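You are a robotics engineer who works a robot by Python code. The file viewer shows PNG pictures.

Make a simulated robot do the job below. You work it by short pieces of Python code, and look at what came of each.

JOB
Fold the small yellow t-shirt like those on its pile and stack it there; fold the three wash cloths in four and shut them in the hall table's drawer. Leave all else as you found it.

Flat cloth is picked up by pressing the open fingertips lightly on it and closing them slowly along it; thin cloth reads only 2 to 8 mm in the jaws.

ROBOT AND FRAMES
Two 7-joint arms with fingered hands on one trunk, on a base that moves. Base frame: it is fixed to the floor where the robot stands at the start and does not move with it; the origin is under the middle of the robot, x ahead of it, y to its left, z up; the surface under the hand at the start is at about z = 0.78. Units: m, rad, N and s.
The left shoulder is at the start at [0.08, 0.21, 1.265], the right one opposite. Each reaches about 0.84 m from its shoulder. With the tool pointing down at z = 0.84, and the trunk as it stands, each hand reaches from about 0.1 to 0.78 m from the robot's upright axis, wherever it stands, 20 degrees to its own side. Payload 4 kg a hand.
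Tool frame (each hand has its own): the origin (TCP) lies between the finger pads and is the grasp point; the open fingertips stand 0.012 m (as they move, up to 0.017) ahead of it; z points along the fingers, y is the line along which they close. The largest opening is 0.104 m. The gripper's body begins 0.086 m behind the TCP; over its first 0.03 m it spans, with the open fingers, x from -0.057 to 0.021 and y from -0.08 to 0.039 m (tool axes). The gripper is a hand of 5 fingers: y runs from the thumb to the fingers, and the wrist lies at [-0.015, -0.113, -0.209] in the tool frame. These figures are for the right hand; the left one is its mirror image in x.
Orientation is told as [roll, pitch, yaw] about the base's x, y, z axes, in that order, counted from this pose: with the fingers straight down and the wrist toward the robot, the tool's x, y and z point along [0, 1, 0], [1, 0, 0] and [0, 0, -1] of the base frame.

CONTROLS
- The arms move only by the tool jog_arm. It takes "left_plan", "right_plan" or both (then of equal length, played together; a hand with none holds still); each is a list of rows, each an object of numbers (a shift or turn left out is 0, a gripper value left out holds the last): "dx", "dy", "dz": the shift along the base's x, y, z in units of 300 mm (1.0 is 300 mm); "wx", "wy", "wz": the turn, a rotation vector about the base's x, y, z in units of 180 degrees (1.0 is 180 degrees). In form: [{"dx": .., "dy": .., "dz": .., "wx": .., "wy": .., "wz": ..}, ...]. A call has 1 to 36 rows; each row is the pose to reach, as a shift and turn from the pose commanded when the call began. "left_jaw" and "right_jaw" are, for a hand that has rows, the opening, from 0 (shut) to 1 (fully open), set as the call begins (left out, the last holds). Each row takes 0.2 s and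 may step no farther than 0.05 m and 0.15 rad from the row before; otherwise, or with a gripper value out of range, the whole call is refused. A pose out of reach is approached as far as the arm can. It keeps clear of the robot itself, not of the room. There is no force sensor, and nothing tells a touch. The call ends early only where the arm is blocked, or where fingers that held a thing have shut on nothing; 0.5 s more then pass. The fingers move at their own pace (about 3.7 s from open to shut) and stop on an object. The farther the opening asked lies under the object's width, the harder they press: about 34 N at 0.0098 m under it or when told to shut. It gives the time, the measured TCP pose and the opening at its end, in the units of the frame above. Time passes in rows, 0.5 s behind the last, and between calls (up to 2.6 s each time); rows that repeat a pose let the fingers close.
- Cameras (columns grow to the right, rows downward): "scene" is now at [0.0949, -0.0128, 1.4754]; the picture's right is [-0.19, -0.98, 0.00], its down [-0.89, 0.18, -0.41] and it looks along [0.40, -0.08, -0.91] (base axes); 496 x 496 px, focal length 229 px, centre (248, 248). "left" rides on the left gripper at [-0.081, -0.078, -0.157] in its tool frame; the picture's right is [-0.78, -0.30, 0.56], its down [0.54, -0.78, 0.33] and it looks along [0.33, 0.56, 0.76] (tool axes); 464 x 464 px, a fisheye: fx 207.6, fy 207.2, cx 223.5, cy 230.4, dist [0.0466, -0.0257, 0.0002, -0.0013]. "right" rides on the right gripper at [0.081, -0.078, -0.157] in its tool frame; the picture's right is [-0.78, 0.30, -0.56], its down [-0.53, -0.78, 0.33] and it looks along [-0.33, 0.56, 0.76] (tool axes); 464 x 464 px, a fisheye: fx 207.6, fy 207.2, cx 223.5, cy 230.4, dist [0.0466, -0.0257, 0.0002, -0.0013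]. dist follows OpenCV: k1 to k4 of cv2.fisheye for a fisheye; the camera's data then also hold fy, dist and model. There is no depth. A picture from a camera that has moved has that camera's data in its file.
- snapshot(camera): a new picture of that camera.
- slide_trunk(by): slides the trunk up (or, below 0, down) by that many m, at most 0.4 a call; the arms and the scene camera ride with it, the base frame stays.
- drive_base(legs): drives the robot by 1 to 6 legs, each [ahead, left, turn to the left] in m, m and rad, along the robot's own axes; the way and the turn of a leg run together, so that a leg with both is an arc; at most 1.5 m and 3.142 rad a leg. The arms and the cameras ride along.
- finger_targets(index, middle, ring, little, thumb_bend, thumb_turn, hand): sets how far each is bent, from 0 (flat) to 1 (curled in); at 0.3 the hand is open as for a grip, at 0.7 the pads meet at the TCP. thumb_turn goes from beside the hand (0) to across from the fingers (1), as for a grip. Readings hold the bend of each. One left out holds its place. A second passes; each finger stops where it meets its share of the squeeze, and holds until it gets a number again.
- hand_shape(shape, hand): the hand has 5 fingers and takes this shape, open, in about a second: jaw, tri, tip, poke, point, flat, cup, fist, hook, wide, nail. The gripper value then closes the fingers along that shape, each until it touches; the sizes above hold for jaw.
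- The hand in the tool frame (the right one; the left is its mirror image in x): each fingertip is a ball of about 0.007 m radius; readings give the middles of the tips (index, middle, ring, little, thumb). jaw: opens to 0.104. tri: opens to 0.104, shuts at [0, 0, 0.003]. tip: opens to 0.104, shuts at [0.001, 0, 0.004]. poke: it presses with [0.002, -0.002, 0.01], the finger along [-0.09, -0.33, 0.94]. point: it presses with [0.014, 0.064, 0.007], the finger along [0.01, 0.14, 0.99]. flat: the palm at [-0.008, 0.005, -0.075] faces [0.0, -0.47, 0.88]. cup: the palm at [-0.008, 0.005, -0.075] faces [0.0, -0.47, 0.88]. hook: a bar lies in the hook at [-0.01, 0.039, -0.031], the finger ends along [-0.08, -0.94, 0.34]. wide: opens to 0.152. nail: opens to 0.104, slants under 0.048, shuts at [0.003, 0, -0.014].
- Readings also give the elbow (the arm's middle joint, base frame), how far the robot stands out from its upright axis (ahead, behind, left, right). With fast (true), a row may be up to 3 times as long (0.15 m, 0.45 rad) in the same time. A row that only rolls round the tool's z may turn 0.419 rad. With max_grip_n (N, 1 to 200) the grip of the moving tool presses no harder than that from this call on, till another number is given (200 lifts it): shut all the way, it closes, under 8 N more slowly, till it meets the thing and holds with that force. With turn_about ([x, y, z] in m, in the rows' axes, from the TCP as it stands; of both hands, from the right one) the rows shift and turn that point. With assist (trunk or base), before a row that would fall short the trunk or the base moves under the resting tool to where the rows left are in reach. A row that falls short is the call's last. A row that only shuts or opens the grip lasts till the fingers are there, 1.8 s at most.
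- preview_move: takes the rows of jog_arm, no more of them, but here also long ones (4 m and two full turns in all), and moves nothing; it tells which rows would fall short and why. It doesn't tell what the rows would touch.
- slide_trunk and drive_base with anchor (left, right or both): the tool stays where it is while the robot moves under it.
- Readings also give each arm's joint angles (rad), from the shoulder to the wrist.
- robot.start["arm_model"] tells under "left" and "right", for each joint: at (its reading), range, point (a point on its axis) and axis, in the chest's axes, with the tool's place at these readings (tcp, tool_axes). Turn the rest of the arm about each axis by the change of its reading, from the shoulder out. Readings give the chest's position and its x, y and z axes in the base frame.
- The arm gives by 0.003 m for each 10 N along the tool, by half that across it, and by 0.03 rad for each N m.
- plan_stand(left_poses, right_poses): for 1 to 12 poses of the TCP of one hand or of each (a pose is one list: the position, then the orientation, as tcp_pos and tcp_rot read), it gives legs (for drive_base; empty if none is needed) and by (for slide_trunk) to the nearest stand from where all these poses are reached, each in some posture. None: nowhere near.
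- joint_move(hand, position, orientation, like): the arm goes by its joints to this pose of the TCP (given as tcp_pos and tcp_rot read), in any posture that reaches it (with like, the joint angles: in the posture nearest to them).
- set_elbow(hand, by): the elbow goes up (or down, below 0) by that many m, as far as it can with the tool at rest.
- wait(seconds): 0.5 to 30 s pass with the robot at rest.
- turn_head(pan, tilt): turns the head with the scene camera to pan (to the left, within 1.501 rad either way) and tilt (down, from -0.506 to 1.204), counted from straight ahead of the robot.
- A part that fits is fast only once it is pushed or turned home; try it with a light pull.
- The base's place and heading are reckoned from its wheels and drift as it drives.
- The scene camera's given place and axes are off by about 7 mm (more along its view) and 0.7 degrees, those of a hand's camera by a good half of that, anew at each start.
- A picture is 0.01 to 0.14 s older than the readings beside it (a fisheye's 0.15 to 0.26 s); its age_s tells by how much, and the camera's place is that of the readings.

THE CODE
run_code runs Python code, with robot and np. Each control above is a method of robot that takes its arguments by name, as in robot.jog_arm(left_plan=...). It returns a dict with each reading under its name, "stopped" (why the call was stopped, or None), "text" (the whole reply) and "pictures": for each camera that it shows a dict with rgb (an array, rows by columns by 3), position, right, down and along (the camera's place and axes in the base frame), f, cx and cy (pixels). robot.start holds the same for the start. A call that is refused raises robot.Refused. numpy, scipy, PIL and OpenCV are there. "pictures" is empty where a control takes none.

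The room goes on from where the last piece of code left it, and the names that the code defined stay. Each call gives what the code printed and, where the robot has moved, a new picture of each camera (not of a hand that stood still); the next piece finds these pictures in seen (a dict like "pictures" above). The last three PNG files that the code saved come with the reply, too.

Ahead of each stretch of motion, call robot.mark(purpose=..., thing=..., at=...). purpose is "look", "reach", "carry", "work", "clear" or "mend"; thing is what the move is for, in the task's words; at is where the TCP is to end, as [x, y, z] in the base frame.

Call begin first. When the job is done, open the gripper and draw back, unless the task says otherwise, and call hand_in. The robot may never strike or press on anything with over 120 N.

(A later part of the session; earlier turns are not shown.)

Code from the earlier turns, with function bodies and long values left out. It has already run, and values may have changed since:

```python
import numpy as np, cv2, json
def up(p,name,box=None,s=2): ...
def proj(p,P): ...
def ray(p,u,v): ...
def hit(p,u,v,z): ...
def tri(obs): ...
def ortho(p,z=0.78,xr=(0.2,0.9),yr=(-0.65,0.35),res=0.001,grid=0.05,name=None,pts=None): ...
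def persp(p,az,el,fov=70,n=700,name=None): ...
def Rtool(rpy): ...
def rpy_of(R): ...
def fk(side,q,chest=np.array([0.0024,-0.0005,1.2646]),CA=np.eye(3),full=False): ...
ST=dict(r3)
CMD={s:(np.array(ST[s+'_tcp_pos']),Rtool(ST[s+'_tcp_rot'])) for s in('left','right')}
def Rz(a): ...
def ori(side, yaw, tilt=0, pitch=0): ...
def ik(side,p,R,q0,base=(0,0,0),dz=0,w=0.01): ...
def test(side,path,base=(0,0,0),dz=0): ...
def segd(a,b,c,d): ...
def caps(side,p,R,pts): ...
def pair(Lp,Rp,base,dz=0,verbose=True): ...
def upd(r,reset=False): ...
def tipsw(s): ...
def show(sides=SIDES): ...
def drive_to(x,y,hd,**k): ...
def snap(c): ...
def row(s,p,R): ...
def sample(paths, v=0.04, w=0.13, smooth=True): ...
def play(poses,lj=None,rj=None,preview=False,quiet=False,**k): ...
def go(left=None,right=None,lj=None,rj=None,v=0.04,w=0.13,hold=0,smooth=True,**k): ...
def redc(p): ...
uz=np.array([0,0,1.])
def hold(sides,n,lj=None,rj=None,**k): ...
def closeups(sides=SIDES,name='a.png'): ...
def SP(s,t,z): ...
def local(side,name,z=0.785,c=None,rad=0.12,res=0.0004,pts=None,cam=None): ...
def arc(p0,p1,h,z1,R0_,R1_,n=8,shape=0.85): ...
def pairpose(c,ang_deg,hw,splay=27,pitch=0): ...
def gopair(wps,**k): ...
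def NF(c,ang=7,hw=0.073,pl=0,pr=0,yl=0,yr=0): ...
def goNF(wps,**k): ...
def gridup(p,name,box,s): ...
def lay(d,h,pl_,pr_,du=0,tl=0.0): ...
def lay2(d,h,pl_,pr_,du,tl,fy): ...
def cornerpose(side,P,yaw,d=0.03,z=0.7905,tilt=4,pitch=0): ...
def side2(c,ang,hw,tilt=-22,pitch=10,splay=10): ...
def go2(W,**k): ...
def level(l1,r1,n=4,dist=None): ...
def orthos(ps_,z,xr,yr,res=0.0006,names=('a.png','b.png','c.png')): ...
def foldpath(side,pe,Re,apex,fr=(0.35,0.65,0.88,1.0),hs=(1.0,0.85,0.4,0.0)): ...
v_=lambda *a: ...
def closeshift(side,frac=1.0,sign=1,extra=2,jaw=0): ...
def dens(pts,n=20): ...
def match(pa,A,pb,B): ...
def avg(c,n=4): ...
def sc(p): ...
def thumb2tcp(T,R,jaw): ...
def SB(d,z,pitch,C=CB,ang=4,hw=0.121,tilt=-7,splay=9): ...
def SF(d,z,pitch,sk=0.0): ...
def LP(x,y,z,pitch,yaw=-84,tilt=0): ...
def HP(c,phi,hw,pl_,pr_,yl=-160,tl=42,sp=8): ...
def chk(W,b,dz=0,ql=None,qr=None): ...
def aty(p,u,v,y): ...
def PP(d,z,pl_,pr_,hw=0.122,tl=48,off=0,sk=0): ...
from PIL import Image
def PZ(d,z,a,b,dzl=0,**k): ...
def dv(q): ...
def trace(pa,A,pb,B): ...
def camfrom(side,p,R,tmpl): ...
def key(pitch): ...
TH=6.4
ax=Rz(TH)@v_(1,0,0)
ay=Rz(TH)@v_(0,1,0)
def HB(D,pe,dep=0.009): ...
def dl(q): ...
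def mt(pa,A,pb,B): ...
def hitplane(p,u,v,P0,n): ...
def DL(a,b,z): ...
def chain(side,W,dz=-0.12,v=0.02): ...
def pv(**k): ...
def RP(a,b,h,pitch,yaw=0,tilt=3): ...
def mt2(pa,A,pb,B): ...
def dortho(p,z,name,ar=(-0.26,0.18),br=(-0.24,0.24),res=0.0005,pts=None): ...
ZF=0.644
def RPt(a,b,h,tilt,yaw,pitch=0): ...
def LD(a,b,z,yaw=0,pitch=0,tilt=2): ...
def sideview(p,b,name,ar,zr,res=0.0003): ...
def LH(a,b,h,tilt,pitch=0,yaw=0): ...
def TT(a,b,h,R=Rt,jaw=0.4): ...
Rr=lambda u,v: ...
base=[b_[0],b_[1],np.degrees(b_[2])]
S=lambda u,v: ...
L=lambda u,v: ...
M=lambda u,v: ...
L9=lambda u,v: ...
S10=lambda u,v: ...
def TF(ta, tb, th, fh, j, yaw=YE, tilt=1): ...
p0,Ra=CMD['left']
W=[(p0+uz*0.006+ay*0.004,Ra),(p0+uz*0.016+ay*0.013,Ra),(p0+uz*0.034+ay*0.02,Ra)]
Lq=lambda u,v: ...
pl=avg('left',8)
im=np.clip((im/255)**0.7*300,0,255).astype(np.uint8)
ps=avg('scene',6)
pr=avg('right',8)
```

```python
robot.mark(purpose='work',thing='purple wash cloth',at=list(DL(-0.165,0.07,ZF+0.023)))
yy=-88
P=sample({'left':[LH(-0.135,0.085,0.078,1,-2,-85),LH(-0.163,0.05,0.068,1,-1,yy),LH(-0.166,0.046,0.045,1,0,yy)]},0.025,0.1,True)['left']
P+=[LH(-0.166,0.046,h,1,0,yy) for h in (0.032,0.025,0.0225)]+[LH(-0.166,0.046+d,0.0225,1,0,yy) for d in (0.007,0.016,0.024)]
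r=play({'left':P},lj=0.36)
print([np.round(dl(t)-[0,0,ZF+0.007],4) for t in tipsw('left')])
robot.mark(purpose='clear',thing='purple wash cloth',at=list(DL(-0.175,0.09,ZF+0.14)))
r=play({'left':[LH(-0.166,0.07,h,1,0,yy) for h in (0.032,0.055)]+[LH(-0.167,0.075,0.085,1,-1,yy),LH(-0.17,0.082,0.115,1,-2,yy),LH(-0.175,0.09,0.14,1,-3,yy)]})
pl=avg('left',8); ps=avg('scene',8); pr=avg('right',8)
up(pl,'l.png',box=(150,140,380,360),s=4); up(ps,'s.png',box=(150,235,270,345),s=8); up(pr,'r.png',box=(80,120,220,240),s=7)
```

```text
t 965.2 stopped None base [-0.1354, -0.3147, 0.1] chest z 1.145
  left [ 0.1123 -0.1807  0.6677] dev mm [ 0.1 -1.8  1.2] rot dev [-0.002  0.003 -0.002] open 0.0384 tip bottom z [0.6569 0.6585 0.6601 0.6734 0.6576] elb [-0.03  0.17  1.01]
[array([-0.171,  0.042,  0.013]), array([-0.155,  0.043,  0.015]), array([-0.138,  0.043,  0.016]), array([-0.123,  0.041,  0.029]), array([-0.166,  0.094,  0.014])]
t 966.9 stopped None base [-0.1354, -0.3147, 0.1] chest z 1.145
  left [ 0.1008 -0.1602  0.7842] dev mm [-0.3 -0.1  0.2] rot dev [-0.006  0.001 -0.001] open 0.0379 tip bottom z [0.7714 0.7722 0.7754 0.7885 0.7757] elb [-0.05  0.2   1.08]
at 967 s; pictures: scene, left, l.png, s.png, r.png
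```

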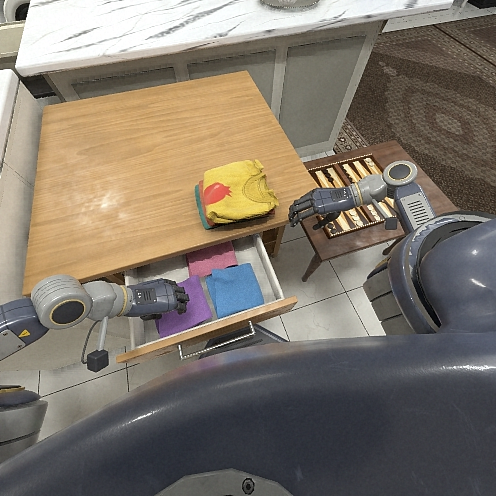

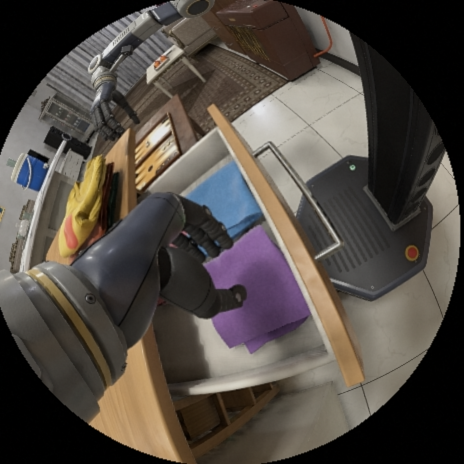

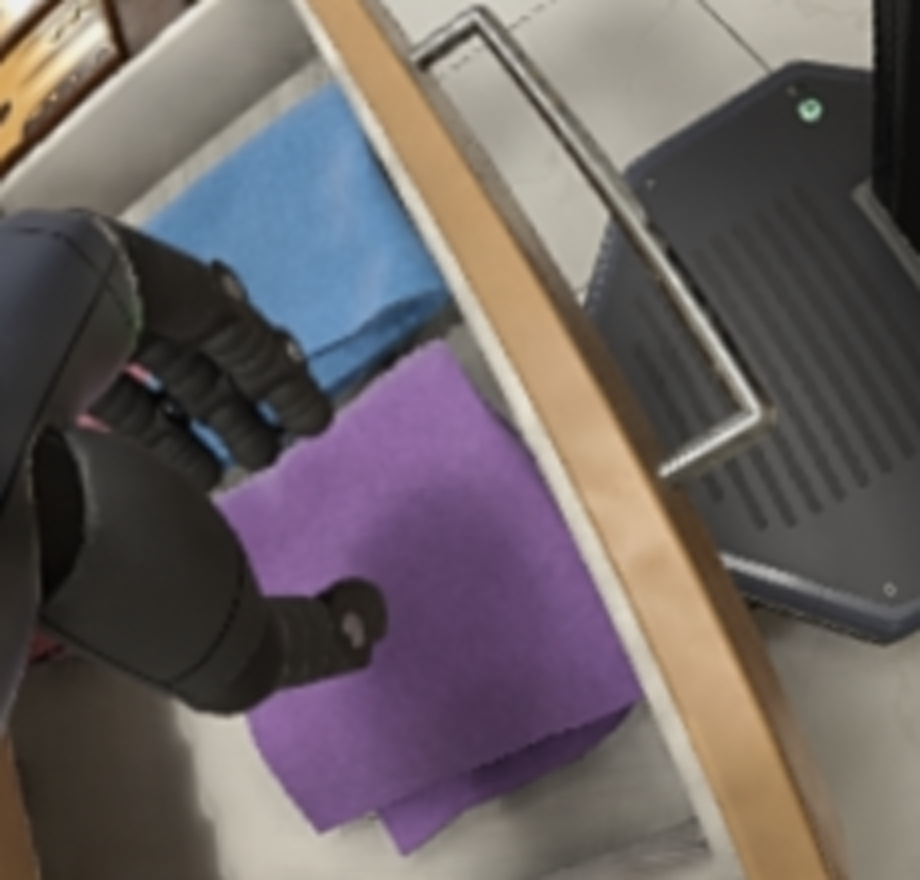

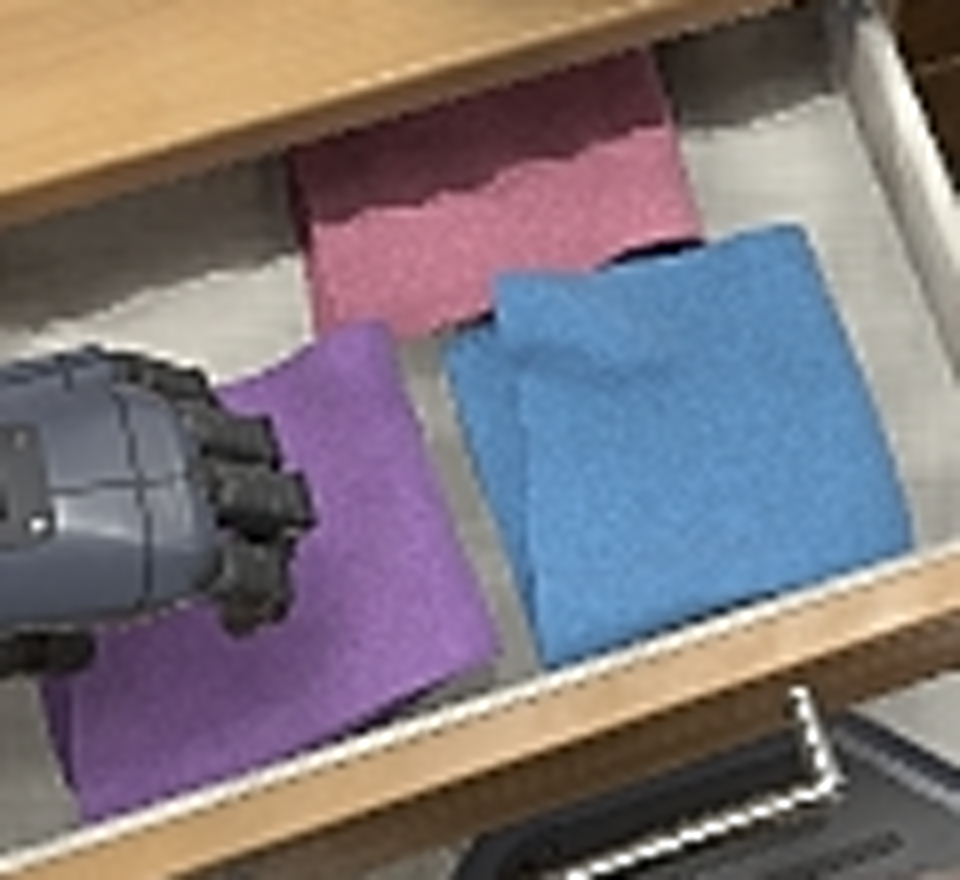

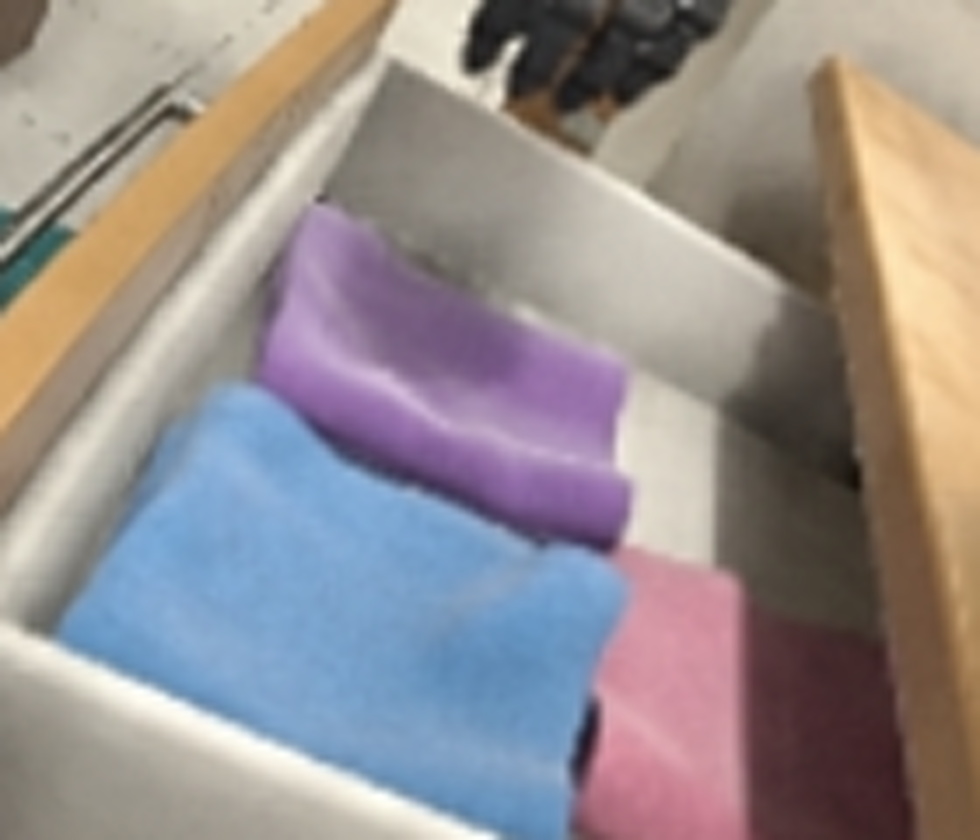

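```python
Lq=lambda u,v:(150+u/4-0.375,140+v/4-0.375)
print('bar',[np.round(dl(hit(pl,*Lq(u,v),0.692)),3) for u,v in [(480,18),(620,215),(765,412)]])
print('panel top edges',[np.round(dl(hit(pl,u,v,0.748)),3) for u,v in [(207.5,108),(214,104),(346,385),(364,380)]])
dortho(pl,0.748,'o.png',ar=(-0.32,0.04),br=(-0.28,0.28),res=0.0007)
def PU(aface,b,z,yaw,pitch,tilt=0,j=0.36):
    R=ori('left',TH+yaw,tilt,pitch); y=0.007+0.052*j
    tp=np.array([[-0.006,y,0.004],[0.011,y,0.004],[0.028,y,0.0],[0.043,y,-0.012]])@R.T
    k=np.argmax(tp@ax); return (DL(aface-0.007,b,z)-tp[k],R)
for st in [(-60,15,10),(-45,20,10),(-30,25,5),(-15,25,0),(0,25,0)]:
    s=PU(-0.262,0.16,0.70,*st); e=PU(0.015,0.16,0.70,-15,52,0)
    m=PU(-0.13,0.16,0.70,(st[0]-15)/2,(st[1]+52)/2,st[2]/2)
    print(st,end=': '); pv(left=[(s[0]+uz*0.10+ax*0.03,ori('left',TH+(st[0]-88)/2,st[2]/2,st[1]/2)),(s[0]+uz*0.06,s[1]),s,m,e])
```

```text
bar [array([-0.276, -0.099,  0.692]), array([-0.275,  0.015,  0.692]), array([-0.28 ,  0.098,  0.692])]
panel top edges [array([-0.227, -0.229,  0.748]), array([-0.242, -0.225,  0.748]), array([-0.228,  0.233,  0.748]), array([-0.245,  0.235,  0.748])]
(-60, 15, 10): 17 left hand would fall short: row 3, 4, 5, 6, 7, 8, 9, 10, 11, 12, 13, 14, 15, 16, 17 (row 3: joint 1, 3 at its end (1 is at the shoulder); short by 0.021 m and 0.052 rad; another posture of the arm reaches the last pose; with assis
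(-45, 20, 10): 17 left hand would fall short: row 2, 3, 4, 5, 6, 7, 8, 9, 10, 11, 12, 13, 14, 15, 16, 17 (row 2: joint 1, 3 at its end (1 is at the shoulder); short by 0.009 m and 0.035 rad; another posture of the arm reaches the last pose; with as
(-30, 25, 5): 19 left hand would fall short: row 3, 4, 5, 6, 7, 8, 9, 10, 11, 12, 13, 14, 15, 16, 17, 18, 19 (row 3: joint 1, 3 at its end (1 is at the shoulder); short by 0.022 m and 0.105 rad; another posture of the arm reaches the last pose; wi
(-15, 25, 0): 21 left hand would fall short: row 3, 4, 5, 6, 7, 8, 9, 10, 11, 12, 13, 14, 15, 16, 17, 18, 19, 20, 21 (row 3: joint 1, 3 at its end (1 is at the shoulder); short by 0.007 m and 0.035 rad; another posture of the arm reaches the last 
(0, 25, 0): 23 left hand would fall short: row 4, 5, 6, 7, 8, 9, 10, 11, 12, 13, 14, 15, 16, 17, 18, 19, 20, 21, 22, 23 (row 4: joint 1, 3 at its end (1 is at the shoulder); short by 0.017 m and 0.105 rad; another posture of the arm reaches the
at 967 s; pictures: scene, o.png
```

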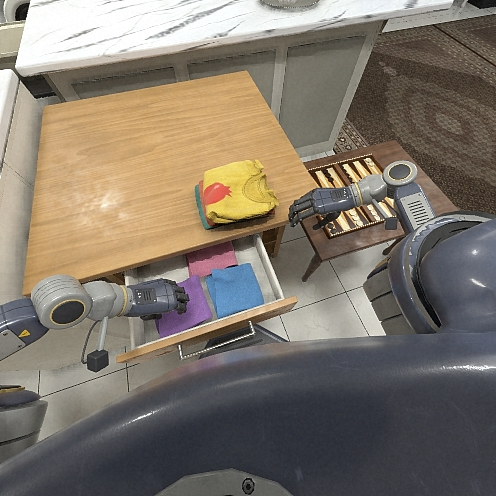

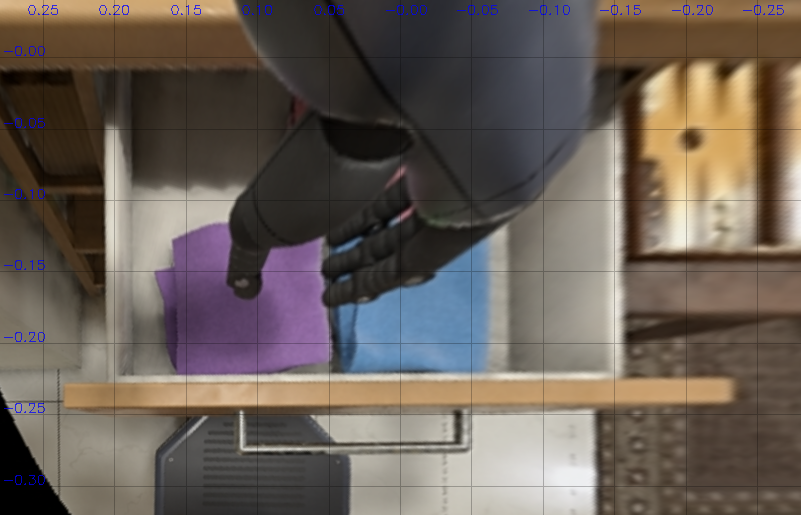

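```python
sh=lambda P,d:(P[0]+ax*d,P[1])
D=0.15
for st,en,b in [((-70,5,10),(-35,48,5),0.16),((-60,10,10),(-20,50,0),0.16),((-50,15,5),(-15,52,0),0.16),((-75,5,15),(-60,25,35),0.17)]:
    s=PU(-0.27,b,0.70,*st); e=PU(0.015,b,0.70,*en)
    m=PU(-0.13,b,0.70,*[(x+y)/2 for x,y in zip(st,en)])
    print(st,en,np.round(dl(s[0]),3),np.round(dl(e[0]),3),end=': '); pv(left=[sh(x,D) for x in [(s[0]+uz*0.04-ax*0.015,s[1]),s,m,e]])
```

```text
(-70, 5, 10) (-35, 48, 5) [-0.323  0.169  0.679] [-0.022  0.132  0.669]: 13 left hand would fall short: row 3, 4 (row 3: joint 1, 3 at its end (1 is at the shoulder); short by 0.006 m and 0.035 rad; another posture of the arm reaches the last pose; with assist the robot looks for a place from which the ro
(-60, 10, 10) (-20, 50, 0) [-0.323  0.16   0.676] [-0.017  0.139  0.68 ]: 15 left hand would fall short: row 4, 5, 6, 7, 8 (row 4: joint 1, 3 at its end (1 is at the shoulder); short by 0.019 m and 0.105 rad; another posture of the arm reaches the last pose; with assist the robot looks for a place from whi
(-50, 15, 5) (-15, 52, 0) [-0.323  0.15   0.678] [-0.015  0.137  0.68 ]: 16 left hand would fall short: row 4, 5, 6, 7, 8, 9, 10 (row 4: joint 1, 3 at its end (1 is at the shoulder); short by 0.007 m and 0.052 rad; another posture of the arm reaches the last pose; with assist the robot looks for a place f
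(-75, 5, 15) (-60, 25, 35) [-0.32   0.184  0.675] [-0.021  0.174  0.658]: 14 left hand would fall short: row 4, 5 (row 4: joint 1, 3 at its end (1 is at the shoulder); short by 0.017 m and 0.035 rad; another posture of the arm reaches the last pose; with assist the robot looks for a place from which the ro
at 967 s; pictures: scene
```

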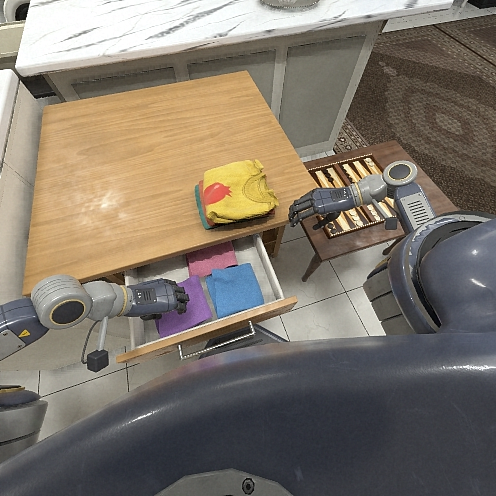

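```python
def pushpath(keys,b=0.16,z=0.71,a0=-0.262,a1=0.003,n=14):
    f=np.linspace(0,1,len(keys)); K=np.array(keys,float)
    return [PU(a0+(a1-a0)*t,b,z,*[np.interp(t,f,K[:,i]) for i in range(3)]) for t in np.linspace(0,1,n)]
for D in (0.15,0.17):
  for keys in [[(-84,0,12),(-75,8,18),(-55,28,16),(-32,48,8)],[(-80,0,15),(-68,12,18),(-45,32,12),(-20,50,3)]]:
    P=pushpath(keys); s=P[0]
    print(D,np.round(dl(s[0]),3),np.round(dl(P[-1][0]),3),end=': '); pv(left=[sh(x,D) for x in [(s[0]+uz*0.05-ax*0.015,s[1])]+P])
```

```text
0.15 [-0.311  0.181  0.689] [-0.032  0.148  0.687]: 14 every row is in reach
0.15 [-0.311  0.179  0.687] [-0.029  0.14   0.689]: 15 every row is in reach
0.17 [-0.311  0.181  0.689] [-0.032  0.148  0.687]: 14 every row is in reach
0.17 [-0.311  0.179  0.687] [-0.029  0.14   0.689]: 15 every row is in reach
at 967 s; pictures: scene
```

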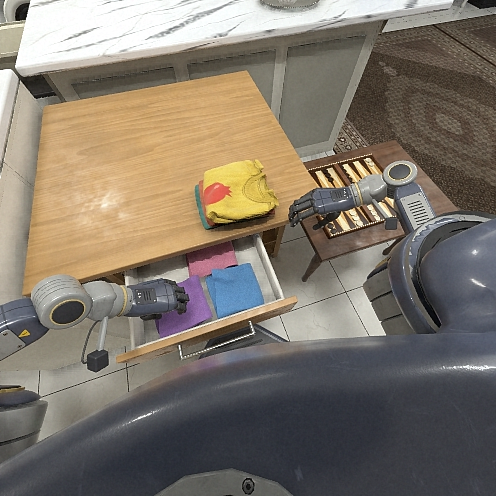

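```python
keys=[(-82,0,14),(-70,10,18),(-47,31,12),(-20,50,3)]
P=pushpath(keys,b=0.175,z=0.69,a0=-0.260,a1=0.0,n=15)
pv(left=[sh(x,0.15) for x in [(P[0][0]+uz*0.05-ax*0.012,P[0][1])]+P])
print(np.round(dl(P[0][0]),3))
```

```text
16 every row is in reach
[-0.309  0.195  0.668]
at 967 s; pictures: scene
```

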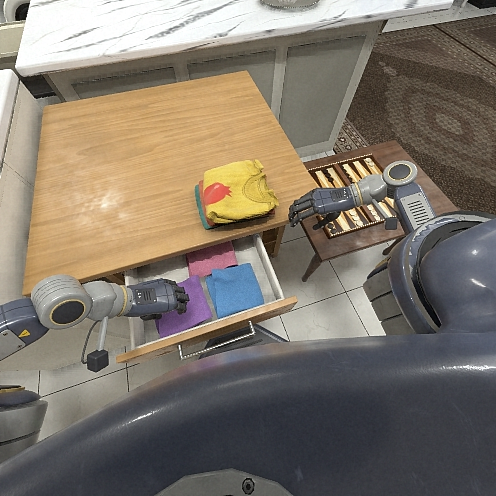

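```python
robot.mark(purpose='reach',thing="hall table's drawer",at=list(P[0][0]))
r=drive_to(base[0]-0.15*np.cos(np.radians(TH)),base[1]-0.15*np.sin(np.radians(TH)),base[2])
b_=ST['robot x, y, heading']; base=[b_[0],b_[1],np.degrees(b_[2])]; print(base, dl(CMD['left'][0]))
pl=avg('left',6); ps=avg('scene',8); pr=avg('right',6)
dortho(pl,0.748,'o.png',ar=(-0.36,0.04),br=(-0.28,0.28),res=0.0007,pts=tipsw('left'))
dortho(ps,ZF+0.012,'o2.png',res=0.0006)
```

```text
t 968.7 stopped None base [-0.2902, -0.3287, 0.103] chest z 1.145
  left [-0.0495 -0.1774  0.7843] dev mm [0. 0. 0.] rot dev [0. 0. 0.] open 0.0379 tip bottom z [0.7714 0.7722 0.7755 0.7887 0.7759] elb [-0.2   0.18  1.08]
  right [ 0.1102 -0.5723  0.8187] dev mm [0. 0. 0.] rot dev [0. 0. 0.] open 0.0629 tip bottom z [0.8253 0.8246 0.8289 0.8408 0.792 ] elb [-0.2  -0.75  0.94]
[-0.2902, -0.3287, np.float64(5.901465289847479)] [-0.327  0.09   0.784]
at 969 s; pictures: scene, right, left, o.png, o2.png
```

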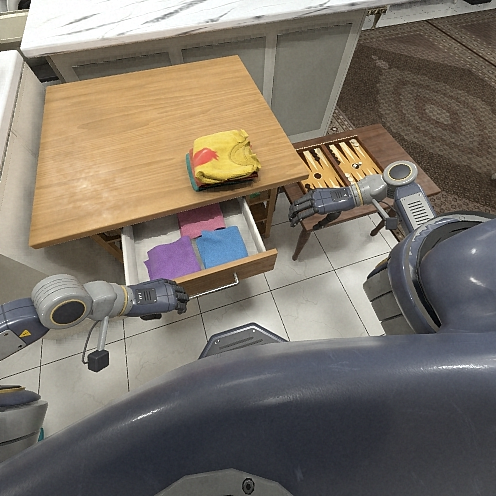

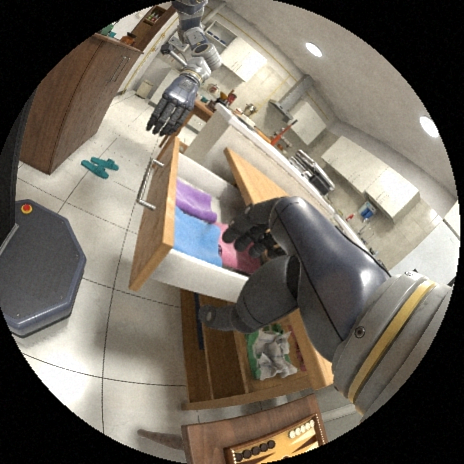

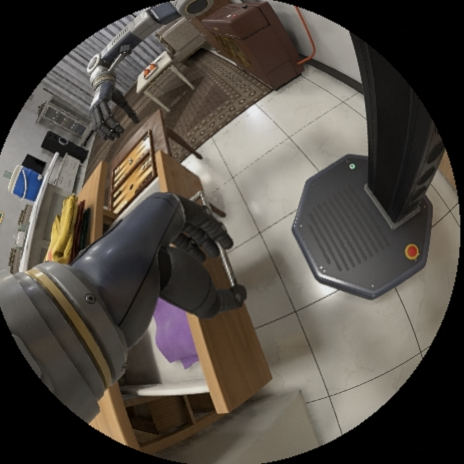

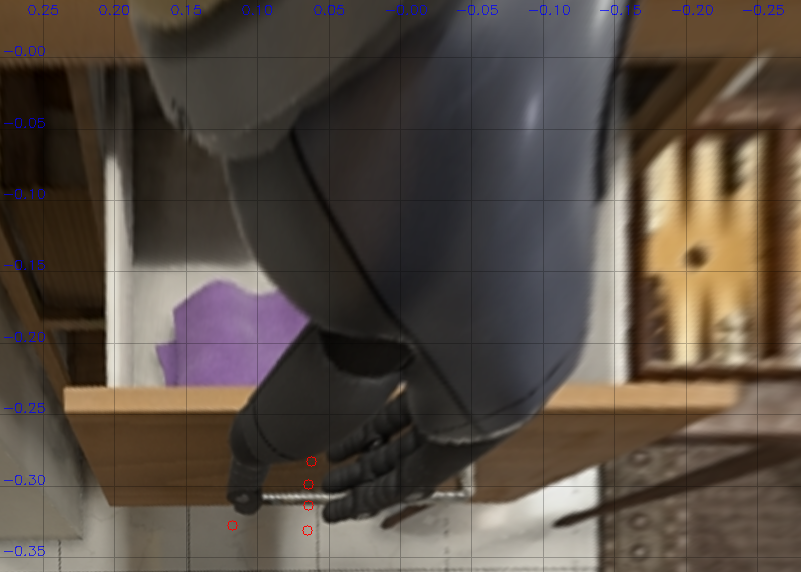

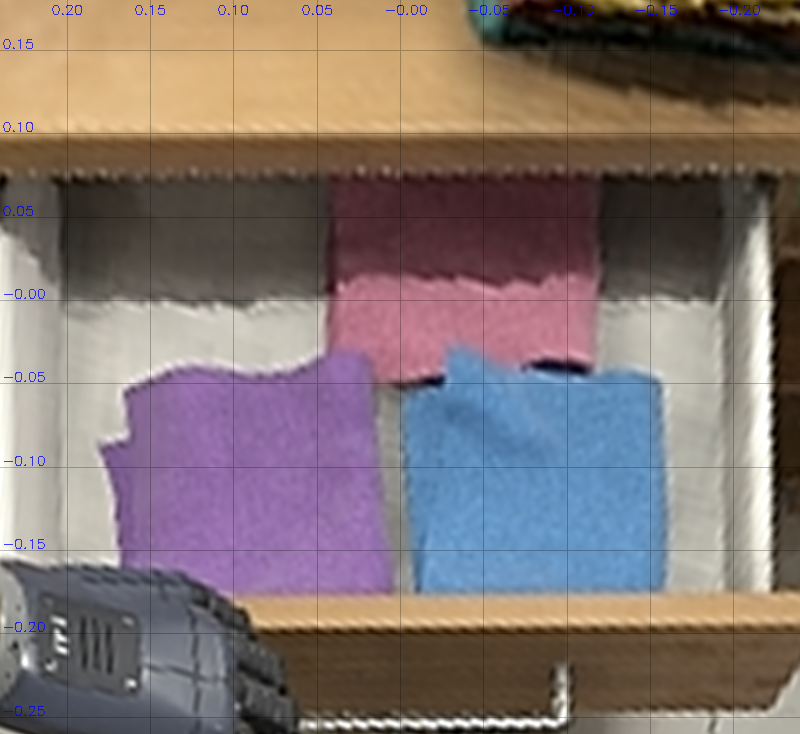

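```python
W=[LD(-0.324,0.165,0.762,-86,-1,6),(P[0][0]+uz*0.04-ax*0.010,P[0][1]),P[0]]
A=sample({'left':W},0.035,0.12,True)['left']
rr=robot.preview_move(left_plan=[row('left',*x) for x in A+P[1:]]); print(len(A),rr['text'][:200])
assert 'every row' in rr['text']
r=play({'left':A},quiet=True)
robot.mark(purpose='work',thing="hall table's drawer",at=list(P[-1][0]))
r=play({'left':P[1:]})
print([np.round(dl(t),4) for t in tipsw('left')])
pl=avg('left',6); ps=avg('scene',6); pr=avg('right',6)
up(pl,'l.png',s=2); up(pr,'r.png',s=2)
```

```text
6 every row is in reach
left fingertips at the last pose, as now bent (base frame): [[0.253, -0.09, 0.685], [0.258, -0.074, 0.687], [0.259, -0.057, 0.69], [0.255, -0.041, 0.7], [0.222, -0.075, 0.646]]
t 973.7 stopped None base [-0.2902, -0.3286, 0.103] chest z 1.1448
  left [ 0.2363 -0.0794  0.6678] dev mm [ 0.2 -0.2 -1.1] rot dev [ 0.004  0.003 -0.001] open 0.0379 tip bottom z [0.6766 0.6788 0.6814 0.6927 0.6385] elb [-0.25 -0.06  0.85]
[array([-0.016,  0.142,  0.684]), array([-0.009,  0.158,  0.686]), array([-0.007,  0.174,  0.688]), array([-0.007,  0.193,  0.7  ]), array([-0.046,  0.161,  0.645])]
at 974 s; pictures: scene, left, l.png, r.png
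```

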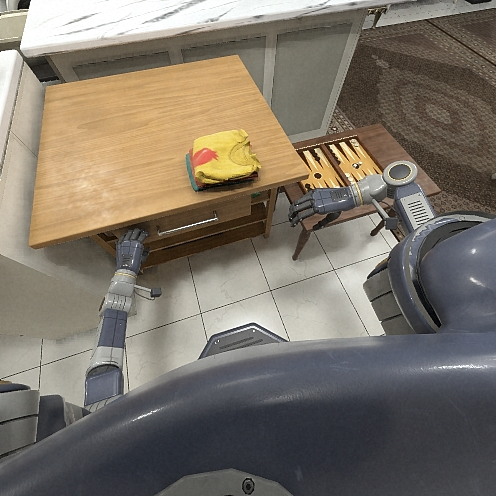

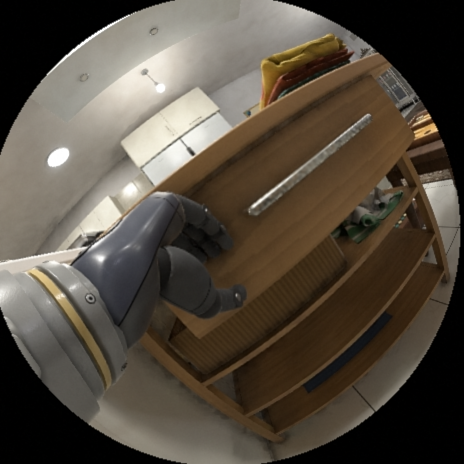

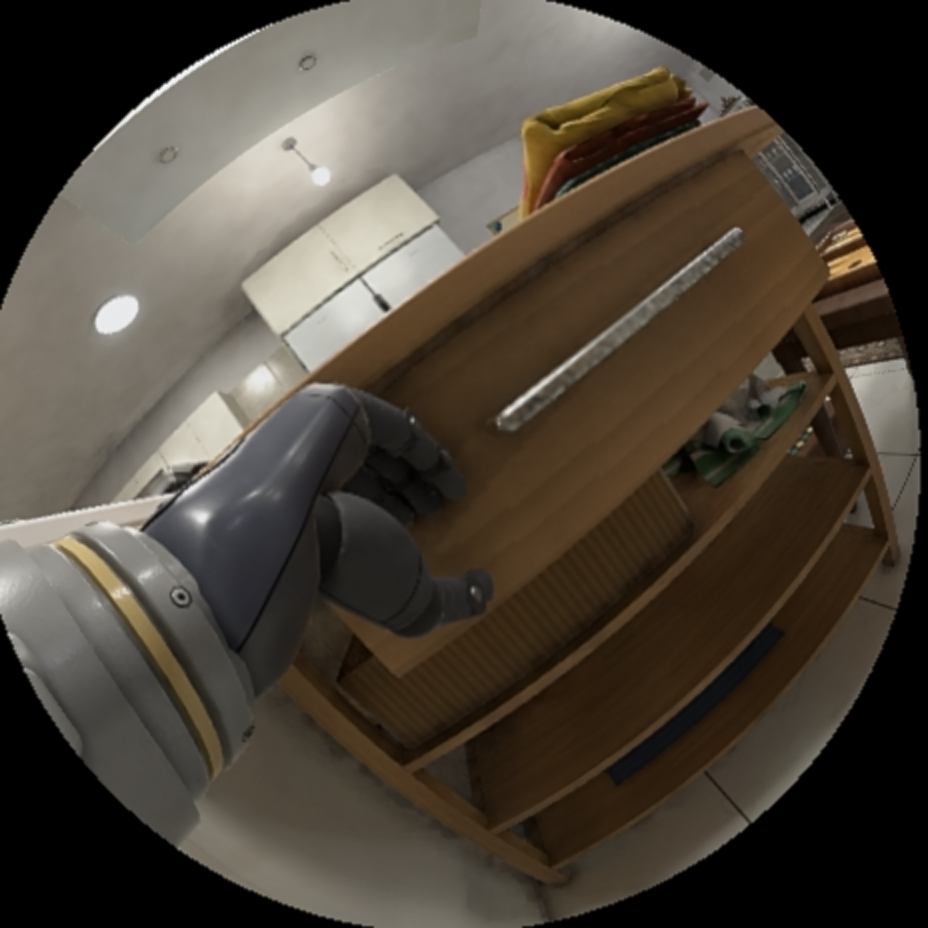

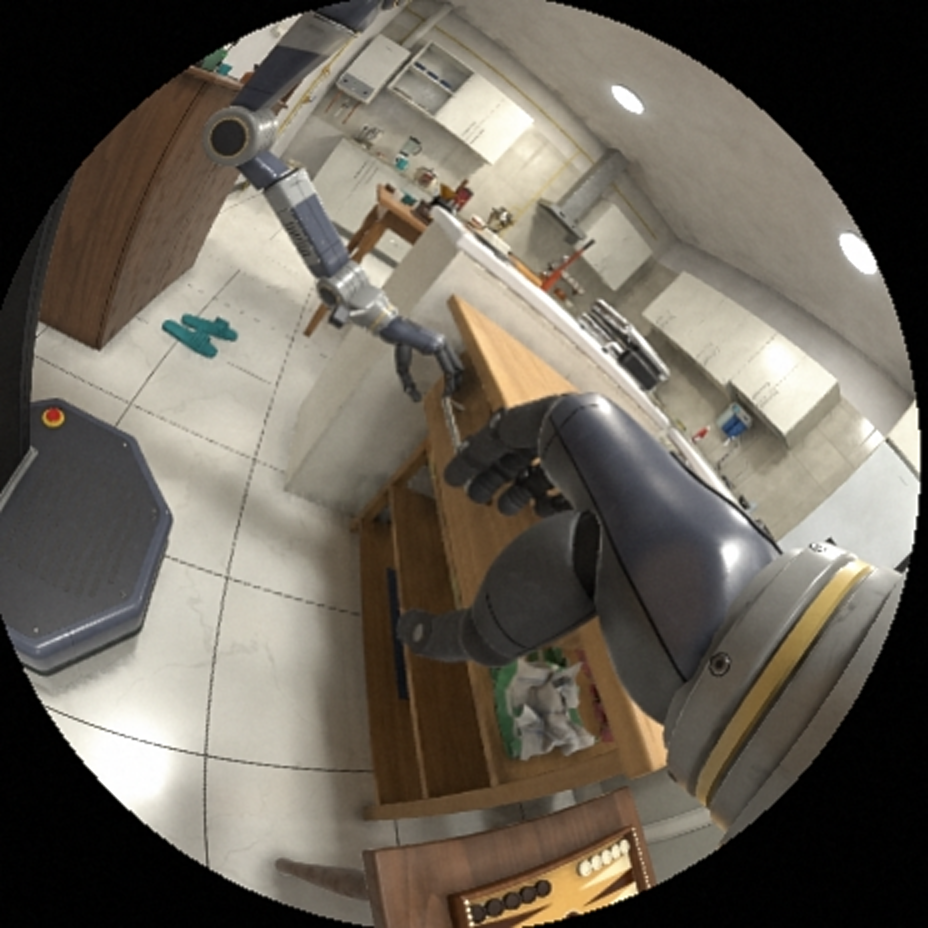

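```python
pS=avg('scene',6); pL=pl
p0,Ra=CMD['left']
robot.mark(purpose='work',thing="hall table's drawer",at=list(p0+ax*0.017))
r=play({'left':[(p0+ax*d-uz*0.002,Ra) for d in (0.006,0.011,0.015,0.017)]})
print('lag along a mm',round((np.array(ST['left_tcp_pos'])-CMD['left'][0])@ax*1e3,1))
print([np.round(dl(t),4) for t in tipsw('left')]); print(np.round(ST['left_fingertips'],4))
pl=avg('left',6); ps=avg('scene',6)
up(np.vstack([pS['rgb'][185:260,100:290],ps['rgb'][185:260,100:290]]),'s.png',s=5); up(pl,'l.png',s=2)
```

```text
t 975.0 stopped None base [-0.2906, -0.3287, 0.103] chest z 1.1448
  left [ 0.2472 -0.0794  0.6692] dev mm [-5.8 -2.1  2.3] rot dev [ 0.001 -0.02   0.007] open 0.037 tip bottom z [0.6784 0.6785 0.6795 0.692  0.6395] elb [-0.24 -0.06  0.85]
lag along a mm -6.0
[array([-0.005,  0.141,  0.685]), array([-0.003,  0.157,  0.686]), array([-0.001,  0.175,  0.687]), array([-0.001,  0.19 ,  0.699]), array([-0.034,  0.16 ,  0.647])]
[[-0.0056  0.0249  0.0045]
 [ 0.0104  0.0223  0.0026]
 [ 0.0275  0.0196 -0.0008]
 [ 0.0421  0.0254 -0.0122]
 [-0.0003 -0.0269  0.0028]]
at 975 s; pictures: scene, left, s.png, l.png
```

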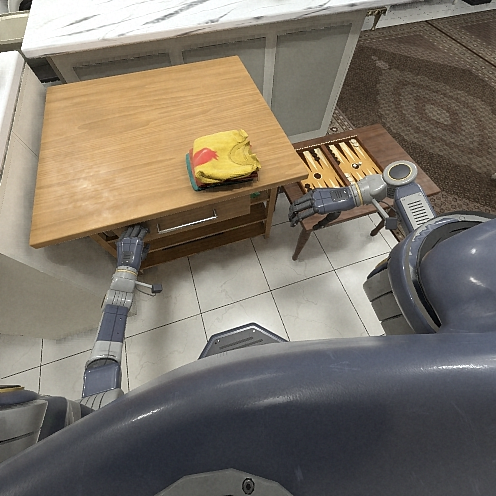

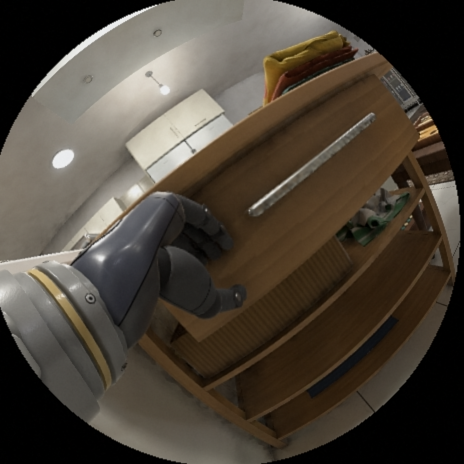

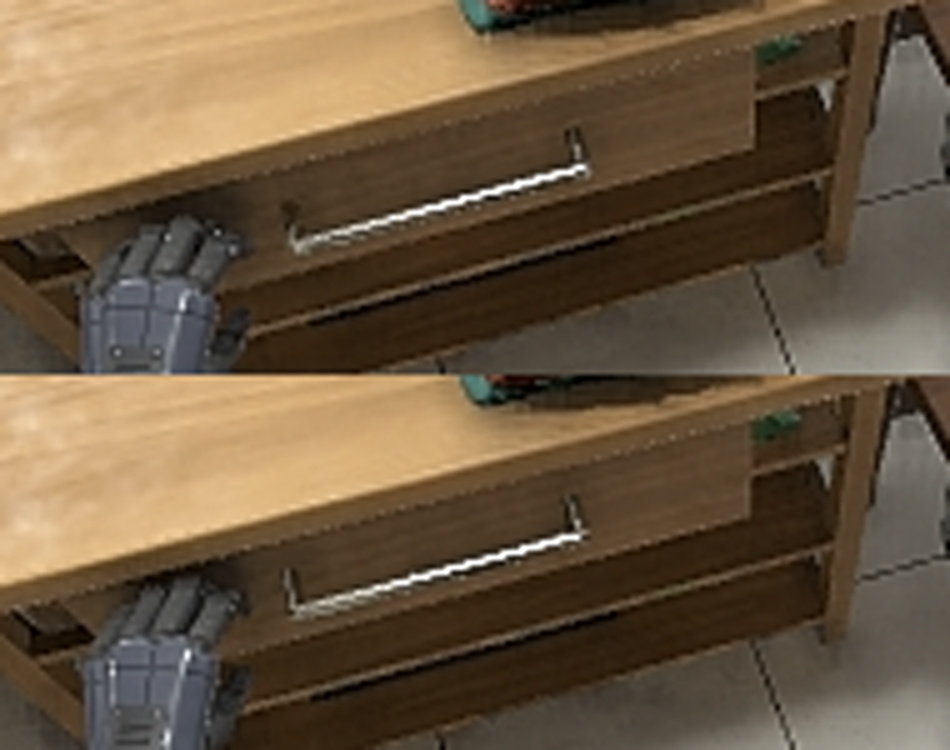

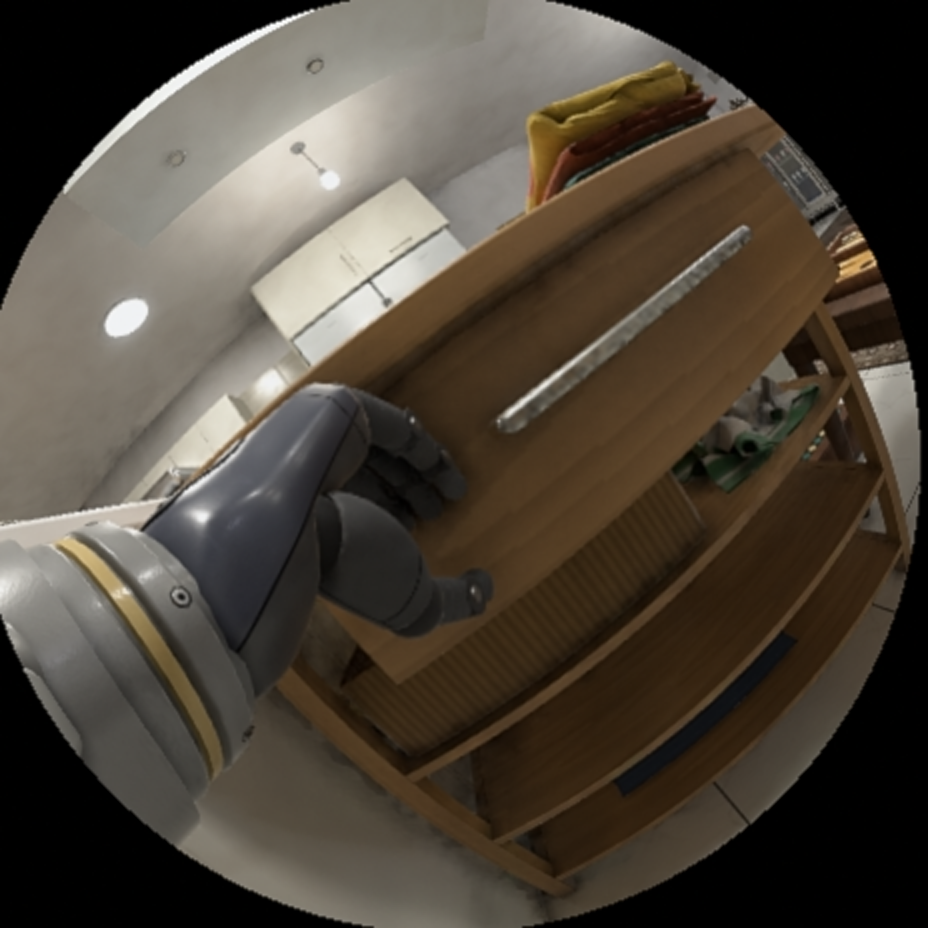

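```python
p0,Ra=CMD['left']
Lend=(DL(-0.17,0.17,0.74),ori('left',TH-28,5,36))
W=[(p0-ax*0.03,Ra),(p0-ax*0.09+uz*0.02,Ra),Lend]
pv(left=W)
robot.mark(purpose='clear',thing="hall table's drawer",at=list(Lend[0]))
r=go(left=W,lj=0.8,v=0.03)
pl=avg('left',8); ps=avg('scene',8); pr=avg('right',8)
up(ps,'s.png',box=(20,110,320,280),s=3); up(pl,'l.png',s=2)
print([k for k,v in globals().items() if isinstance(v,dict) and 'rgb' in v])
```

```text
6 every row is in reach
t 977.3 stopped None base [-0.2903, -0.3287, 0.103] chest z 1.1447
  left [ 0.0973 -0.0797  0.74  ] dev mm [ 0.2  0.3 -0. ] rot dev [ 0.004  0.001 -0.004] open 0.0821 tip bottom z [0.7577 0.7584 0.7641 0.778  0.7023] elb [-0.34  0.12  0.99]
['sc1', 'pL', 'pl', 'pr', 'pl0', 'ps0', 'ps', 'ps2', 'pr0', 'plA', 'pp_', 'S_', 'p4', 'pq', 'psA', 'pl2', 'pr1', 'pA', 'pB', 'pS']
at 977 s; pictures: scene, left, s.png, l.png
```

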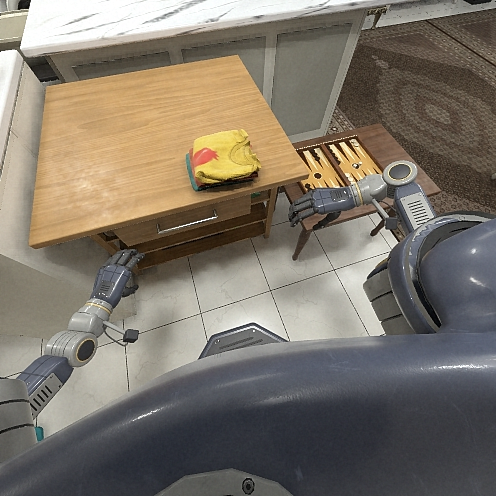

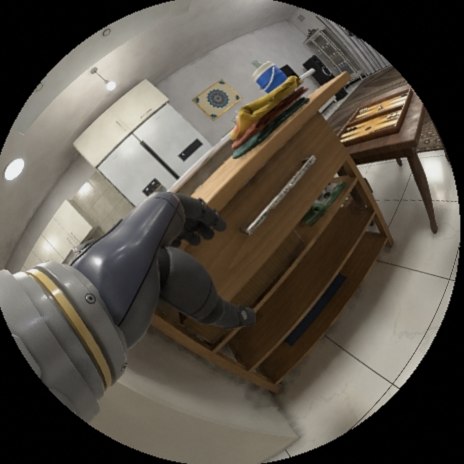

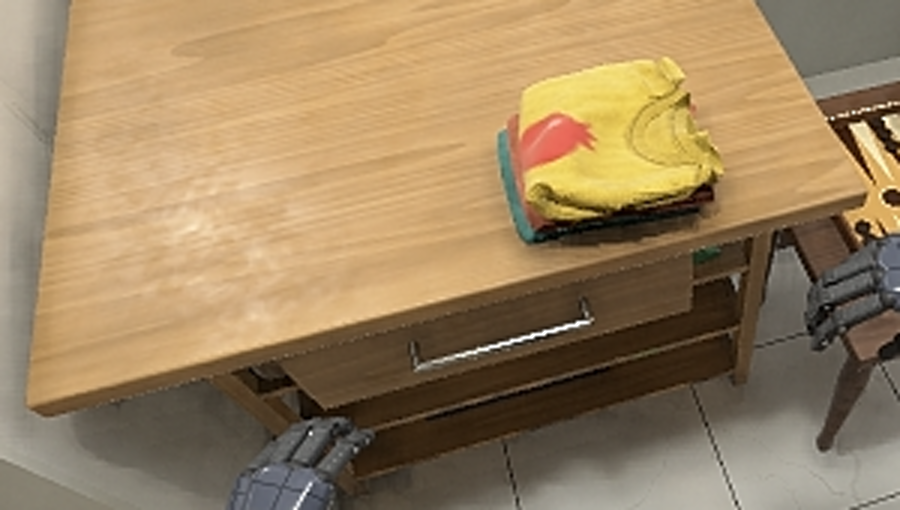

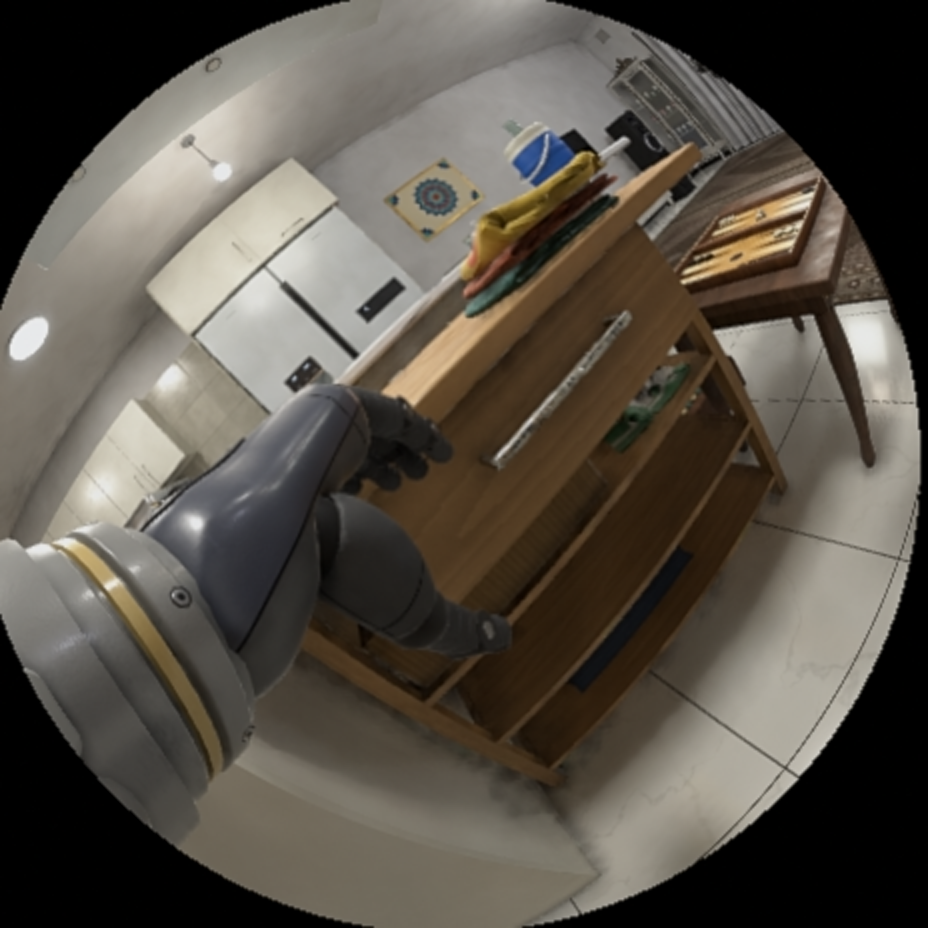

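```python
for k in ['sc1','ps0','ps2','pp_','S_','p4','pq','psA','pl0','plA','pr0','pr1']:
    p=globals()[k]; print(k,p['rgb'].shape,np.round(dl(np.array(p['position'])),2))
for k,v in globals().copy().items():
    if isinstance(v,dict) and 'scene' in v and isinstance(v['scene'],dict): print('set',k,np.round(dl(np.array(v['scene']['position'])),2))
ims=[cv2.resize(np.ascontiguousarray(globals()[k]['rgb']),(400,400)) for k in ['sc1','ps0','ps2','pp_','S_','p4','pq','psA','pl0','plA','pr0','pr1']]
Image.fromarray(np.vstack([np.hstack(ims[i:i+4]) for i in (0,4,8)])).save('all.png')
up(robot.start['pictures']['scene'],'start.png',s=2)
```

```text
sc1 (496, 496, 3) [-0.15  0.24  1.48]
ps0 (496, 496, 3) [-0.07  0.12  1.48]
ps2 (496, 496, 3) [-0.08  0.11  1.48]
pp_ (464, 464, 3) [ 0.37 -0.09  1.08]
S_ (496, 496, 3) [-0.44 -0.07  1.36]
p4 (496, 496, 3) [-0.07  0.12  1.48]
pq (464, 464, 3) [-0.21  0.1   0.77]
psA (496, 496, 3) [-0.43 -0.06  1.48]
pl0 (464, 464, 3) [0.2  0.35 1.11]
plA (464, 464, 3) [-0.29 -0.09  1.12]
pr0 (464, 464, 3) [0.28 0.04 1.13]
pr1 (464, 464, 3) [-0.19 -0.13  0.76]
set seen [-0.48 -0.06  1.36]
set P4 [-0.12  0.11  1.48]
set P5 [-0.12  0.11  1.48]
set P6 [-0.12  0.11  1.48]
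set P7 [-0.12  0.11  1.48]
set P8 [-0.21  0.05  1.48]
set P9 [-0.21  0.05  1.48]
set P10 [-0.21  0.05  1.48]
set P11 [-0.17 -0.02  1.48]
set P12 [-0.17 -0.02  1.48]
set P13 [-0.17 -0.02  1.48]
set P14 [-0.14  0.09  1.48]
set P15 [-0.14  0.09  1.48]
set P16 [-0.15  0.09  1.48]
set P17 [-0.15  0.09  1.48]
set P18 [-0.14  0.09  1.48]
set P19 [-0.14  0.09  1.48]
set P20 [-0.12  0.14  1.48]
set P21 [-0.12  0.14  1.48]
set P22 [-0.12  0.14  1.48]
set P23 [-0.12  0.14  1.48]
set P24 [-0.12  0.14  1.48]
set P25 [-0.12  0.14  1.48]
set P26 [-0.12  0.14  1.48]
set P27 [-0.12  0.14  1.48]
set P28 [-0.12  0.14  1.48]
set P29 [-0.12  0.14  1.48]
set P30 [-0.12  0.14  1.48]
at 977 s; pictures: all.png, start.png
```

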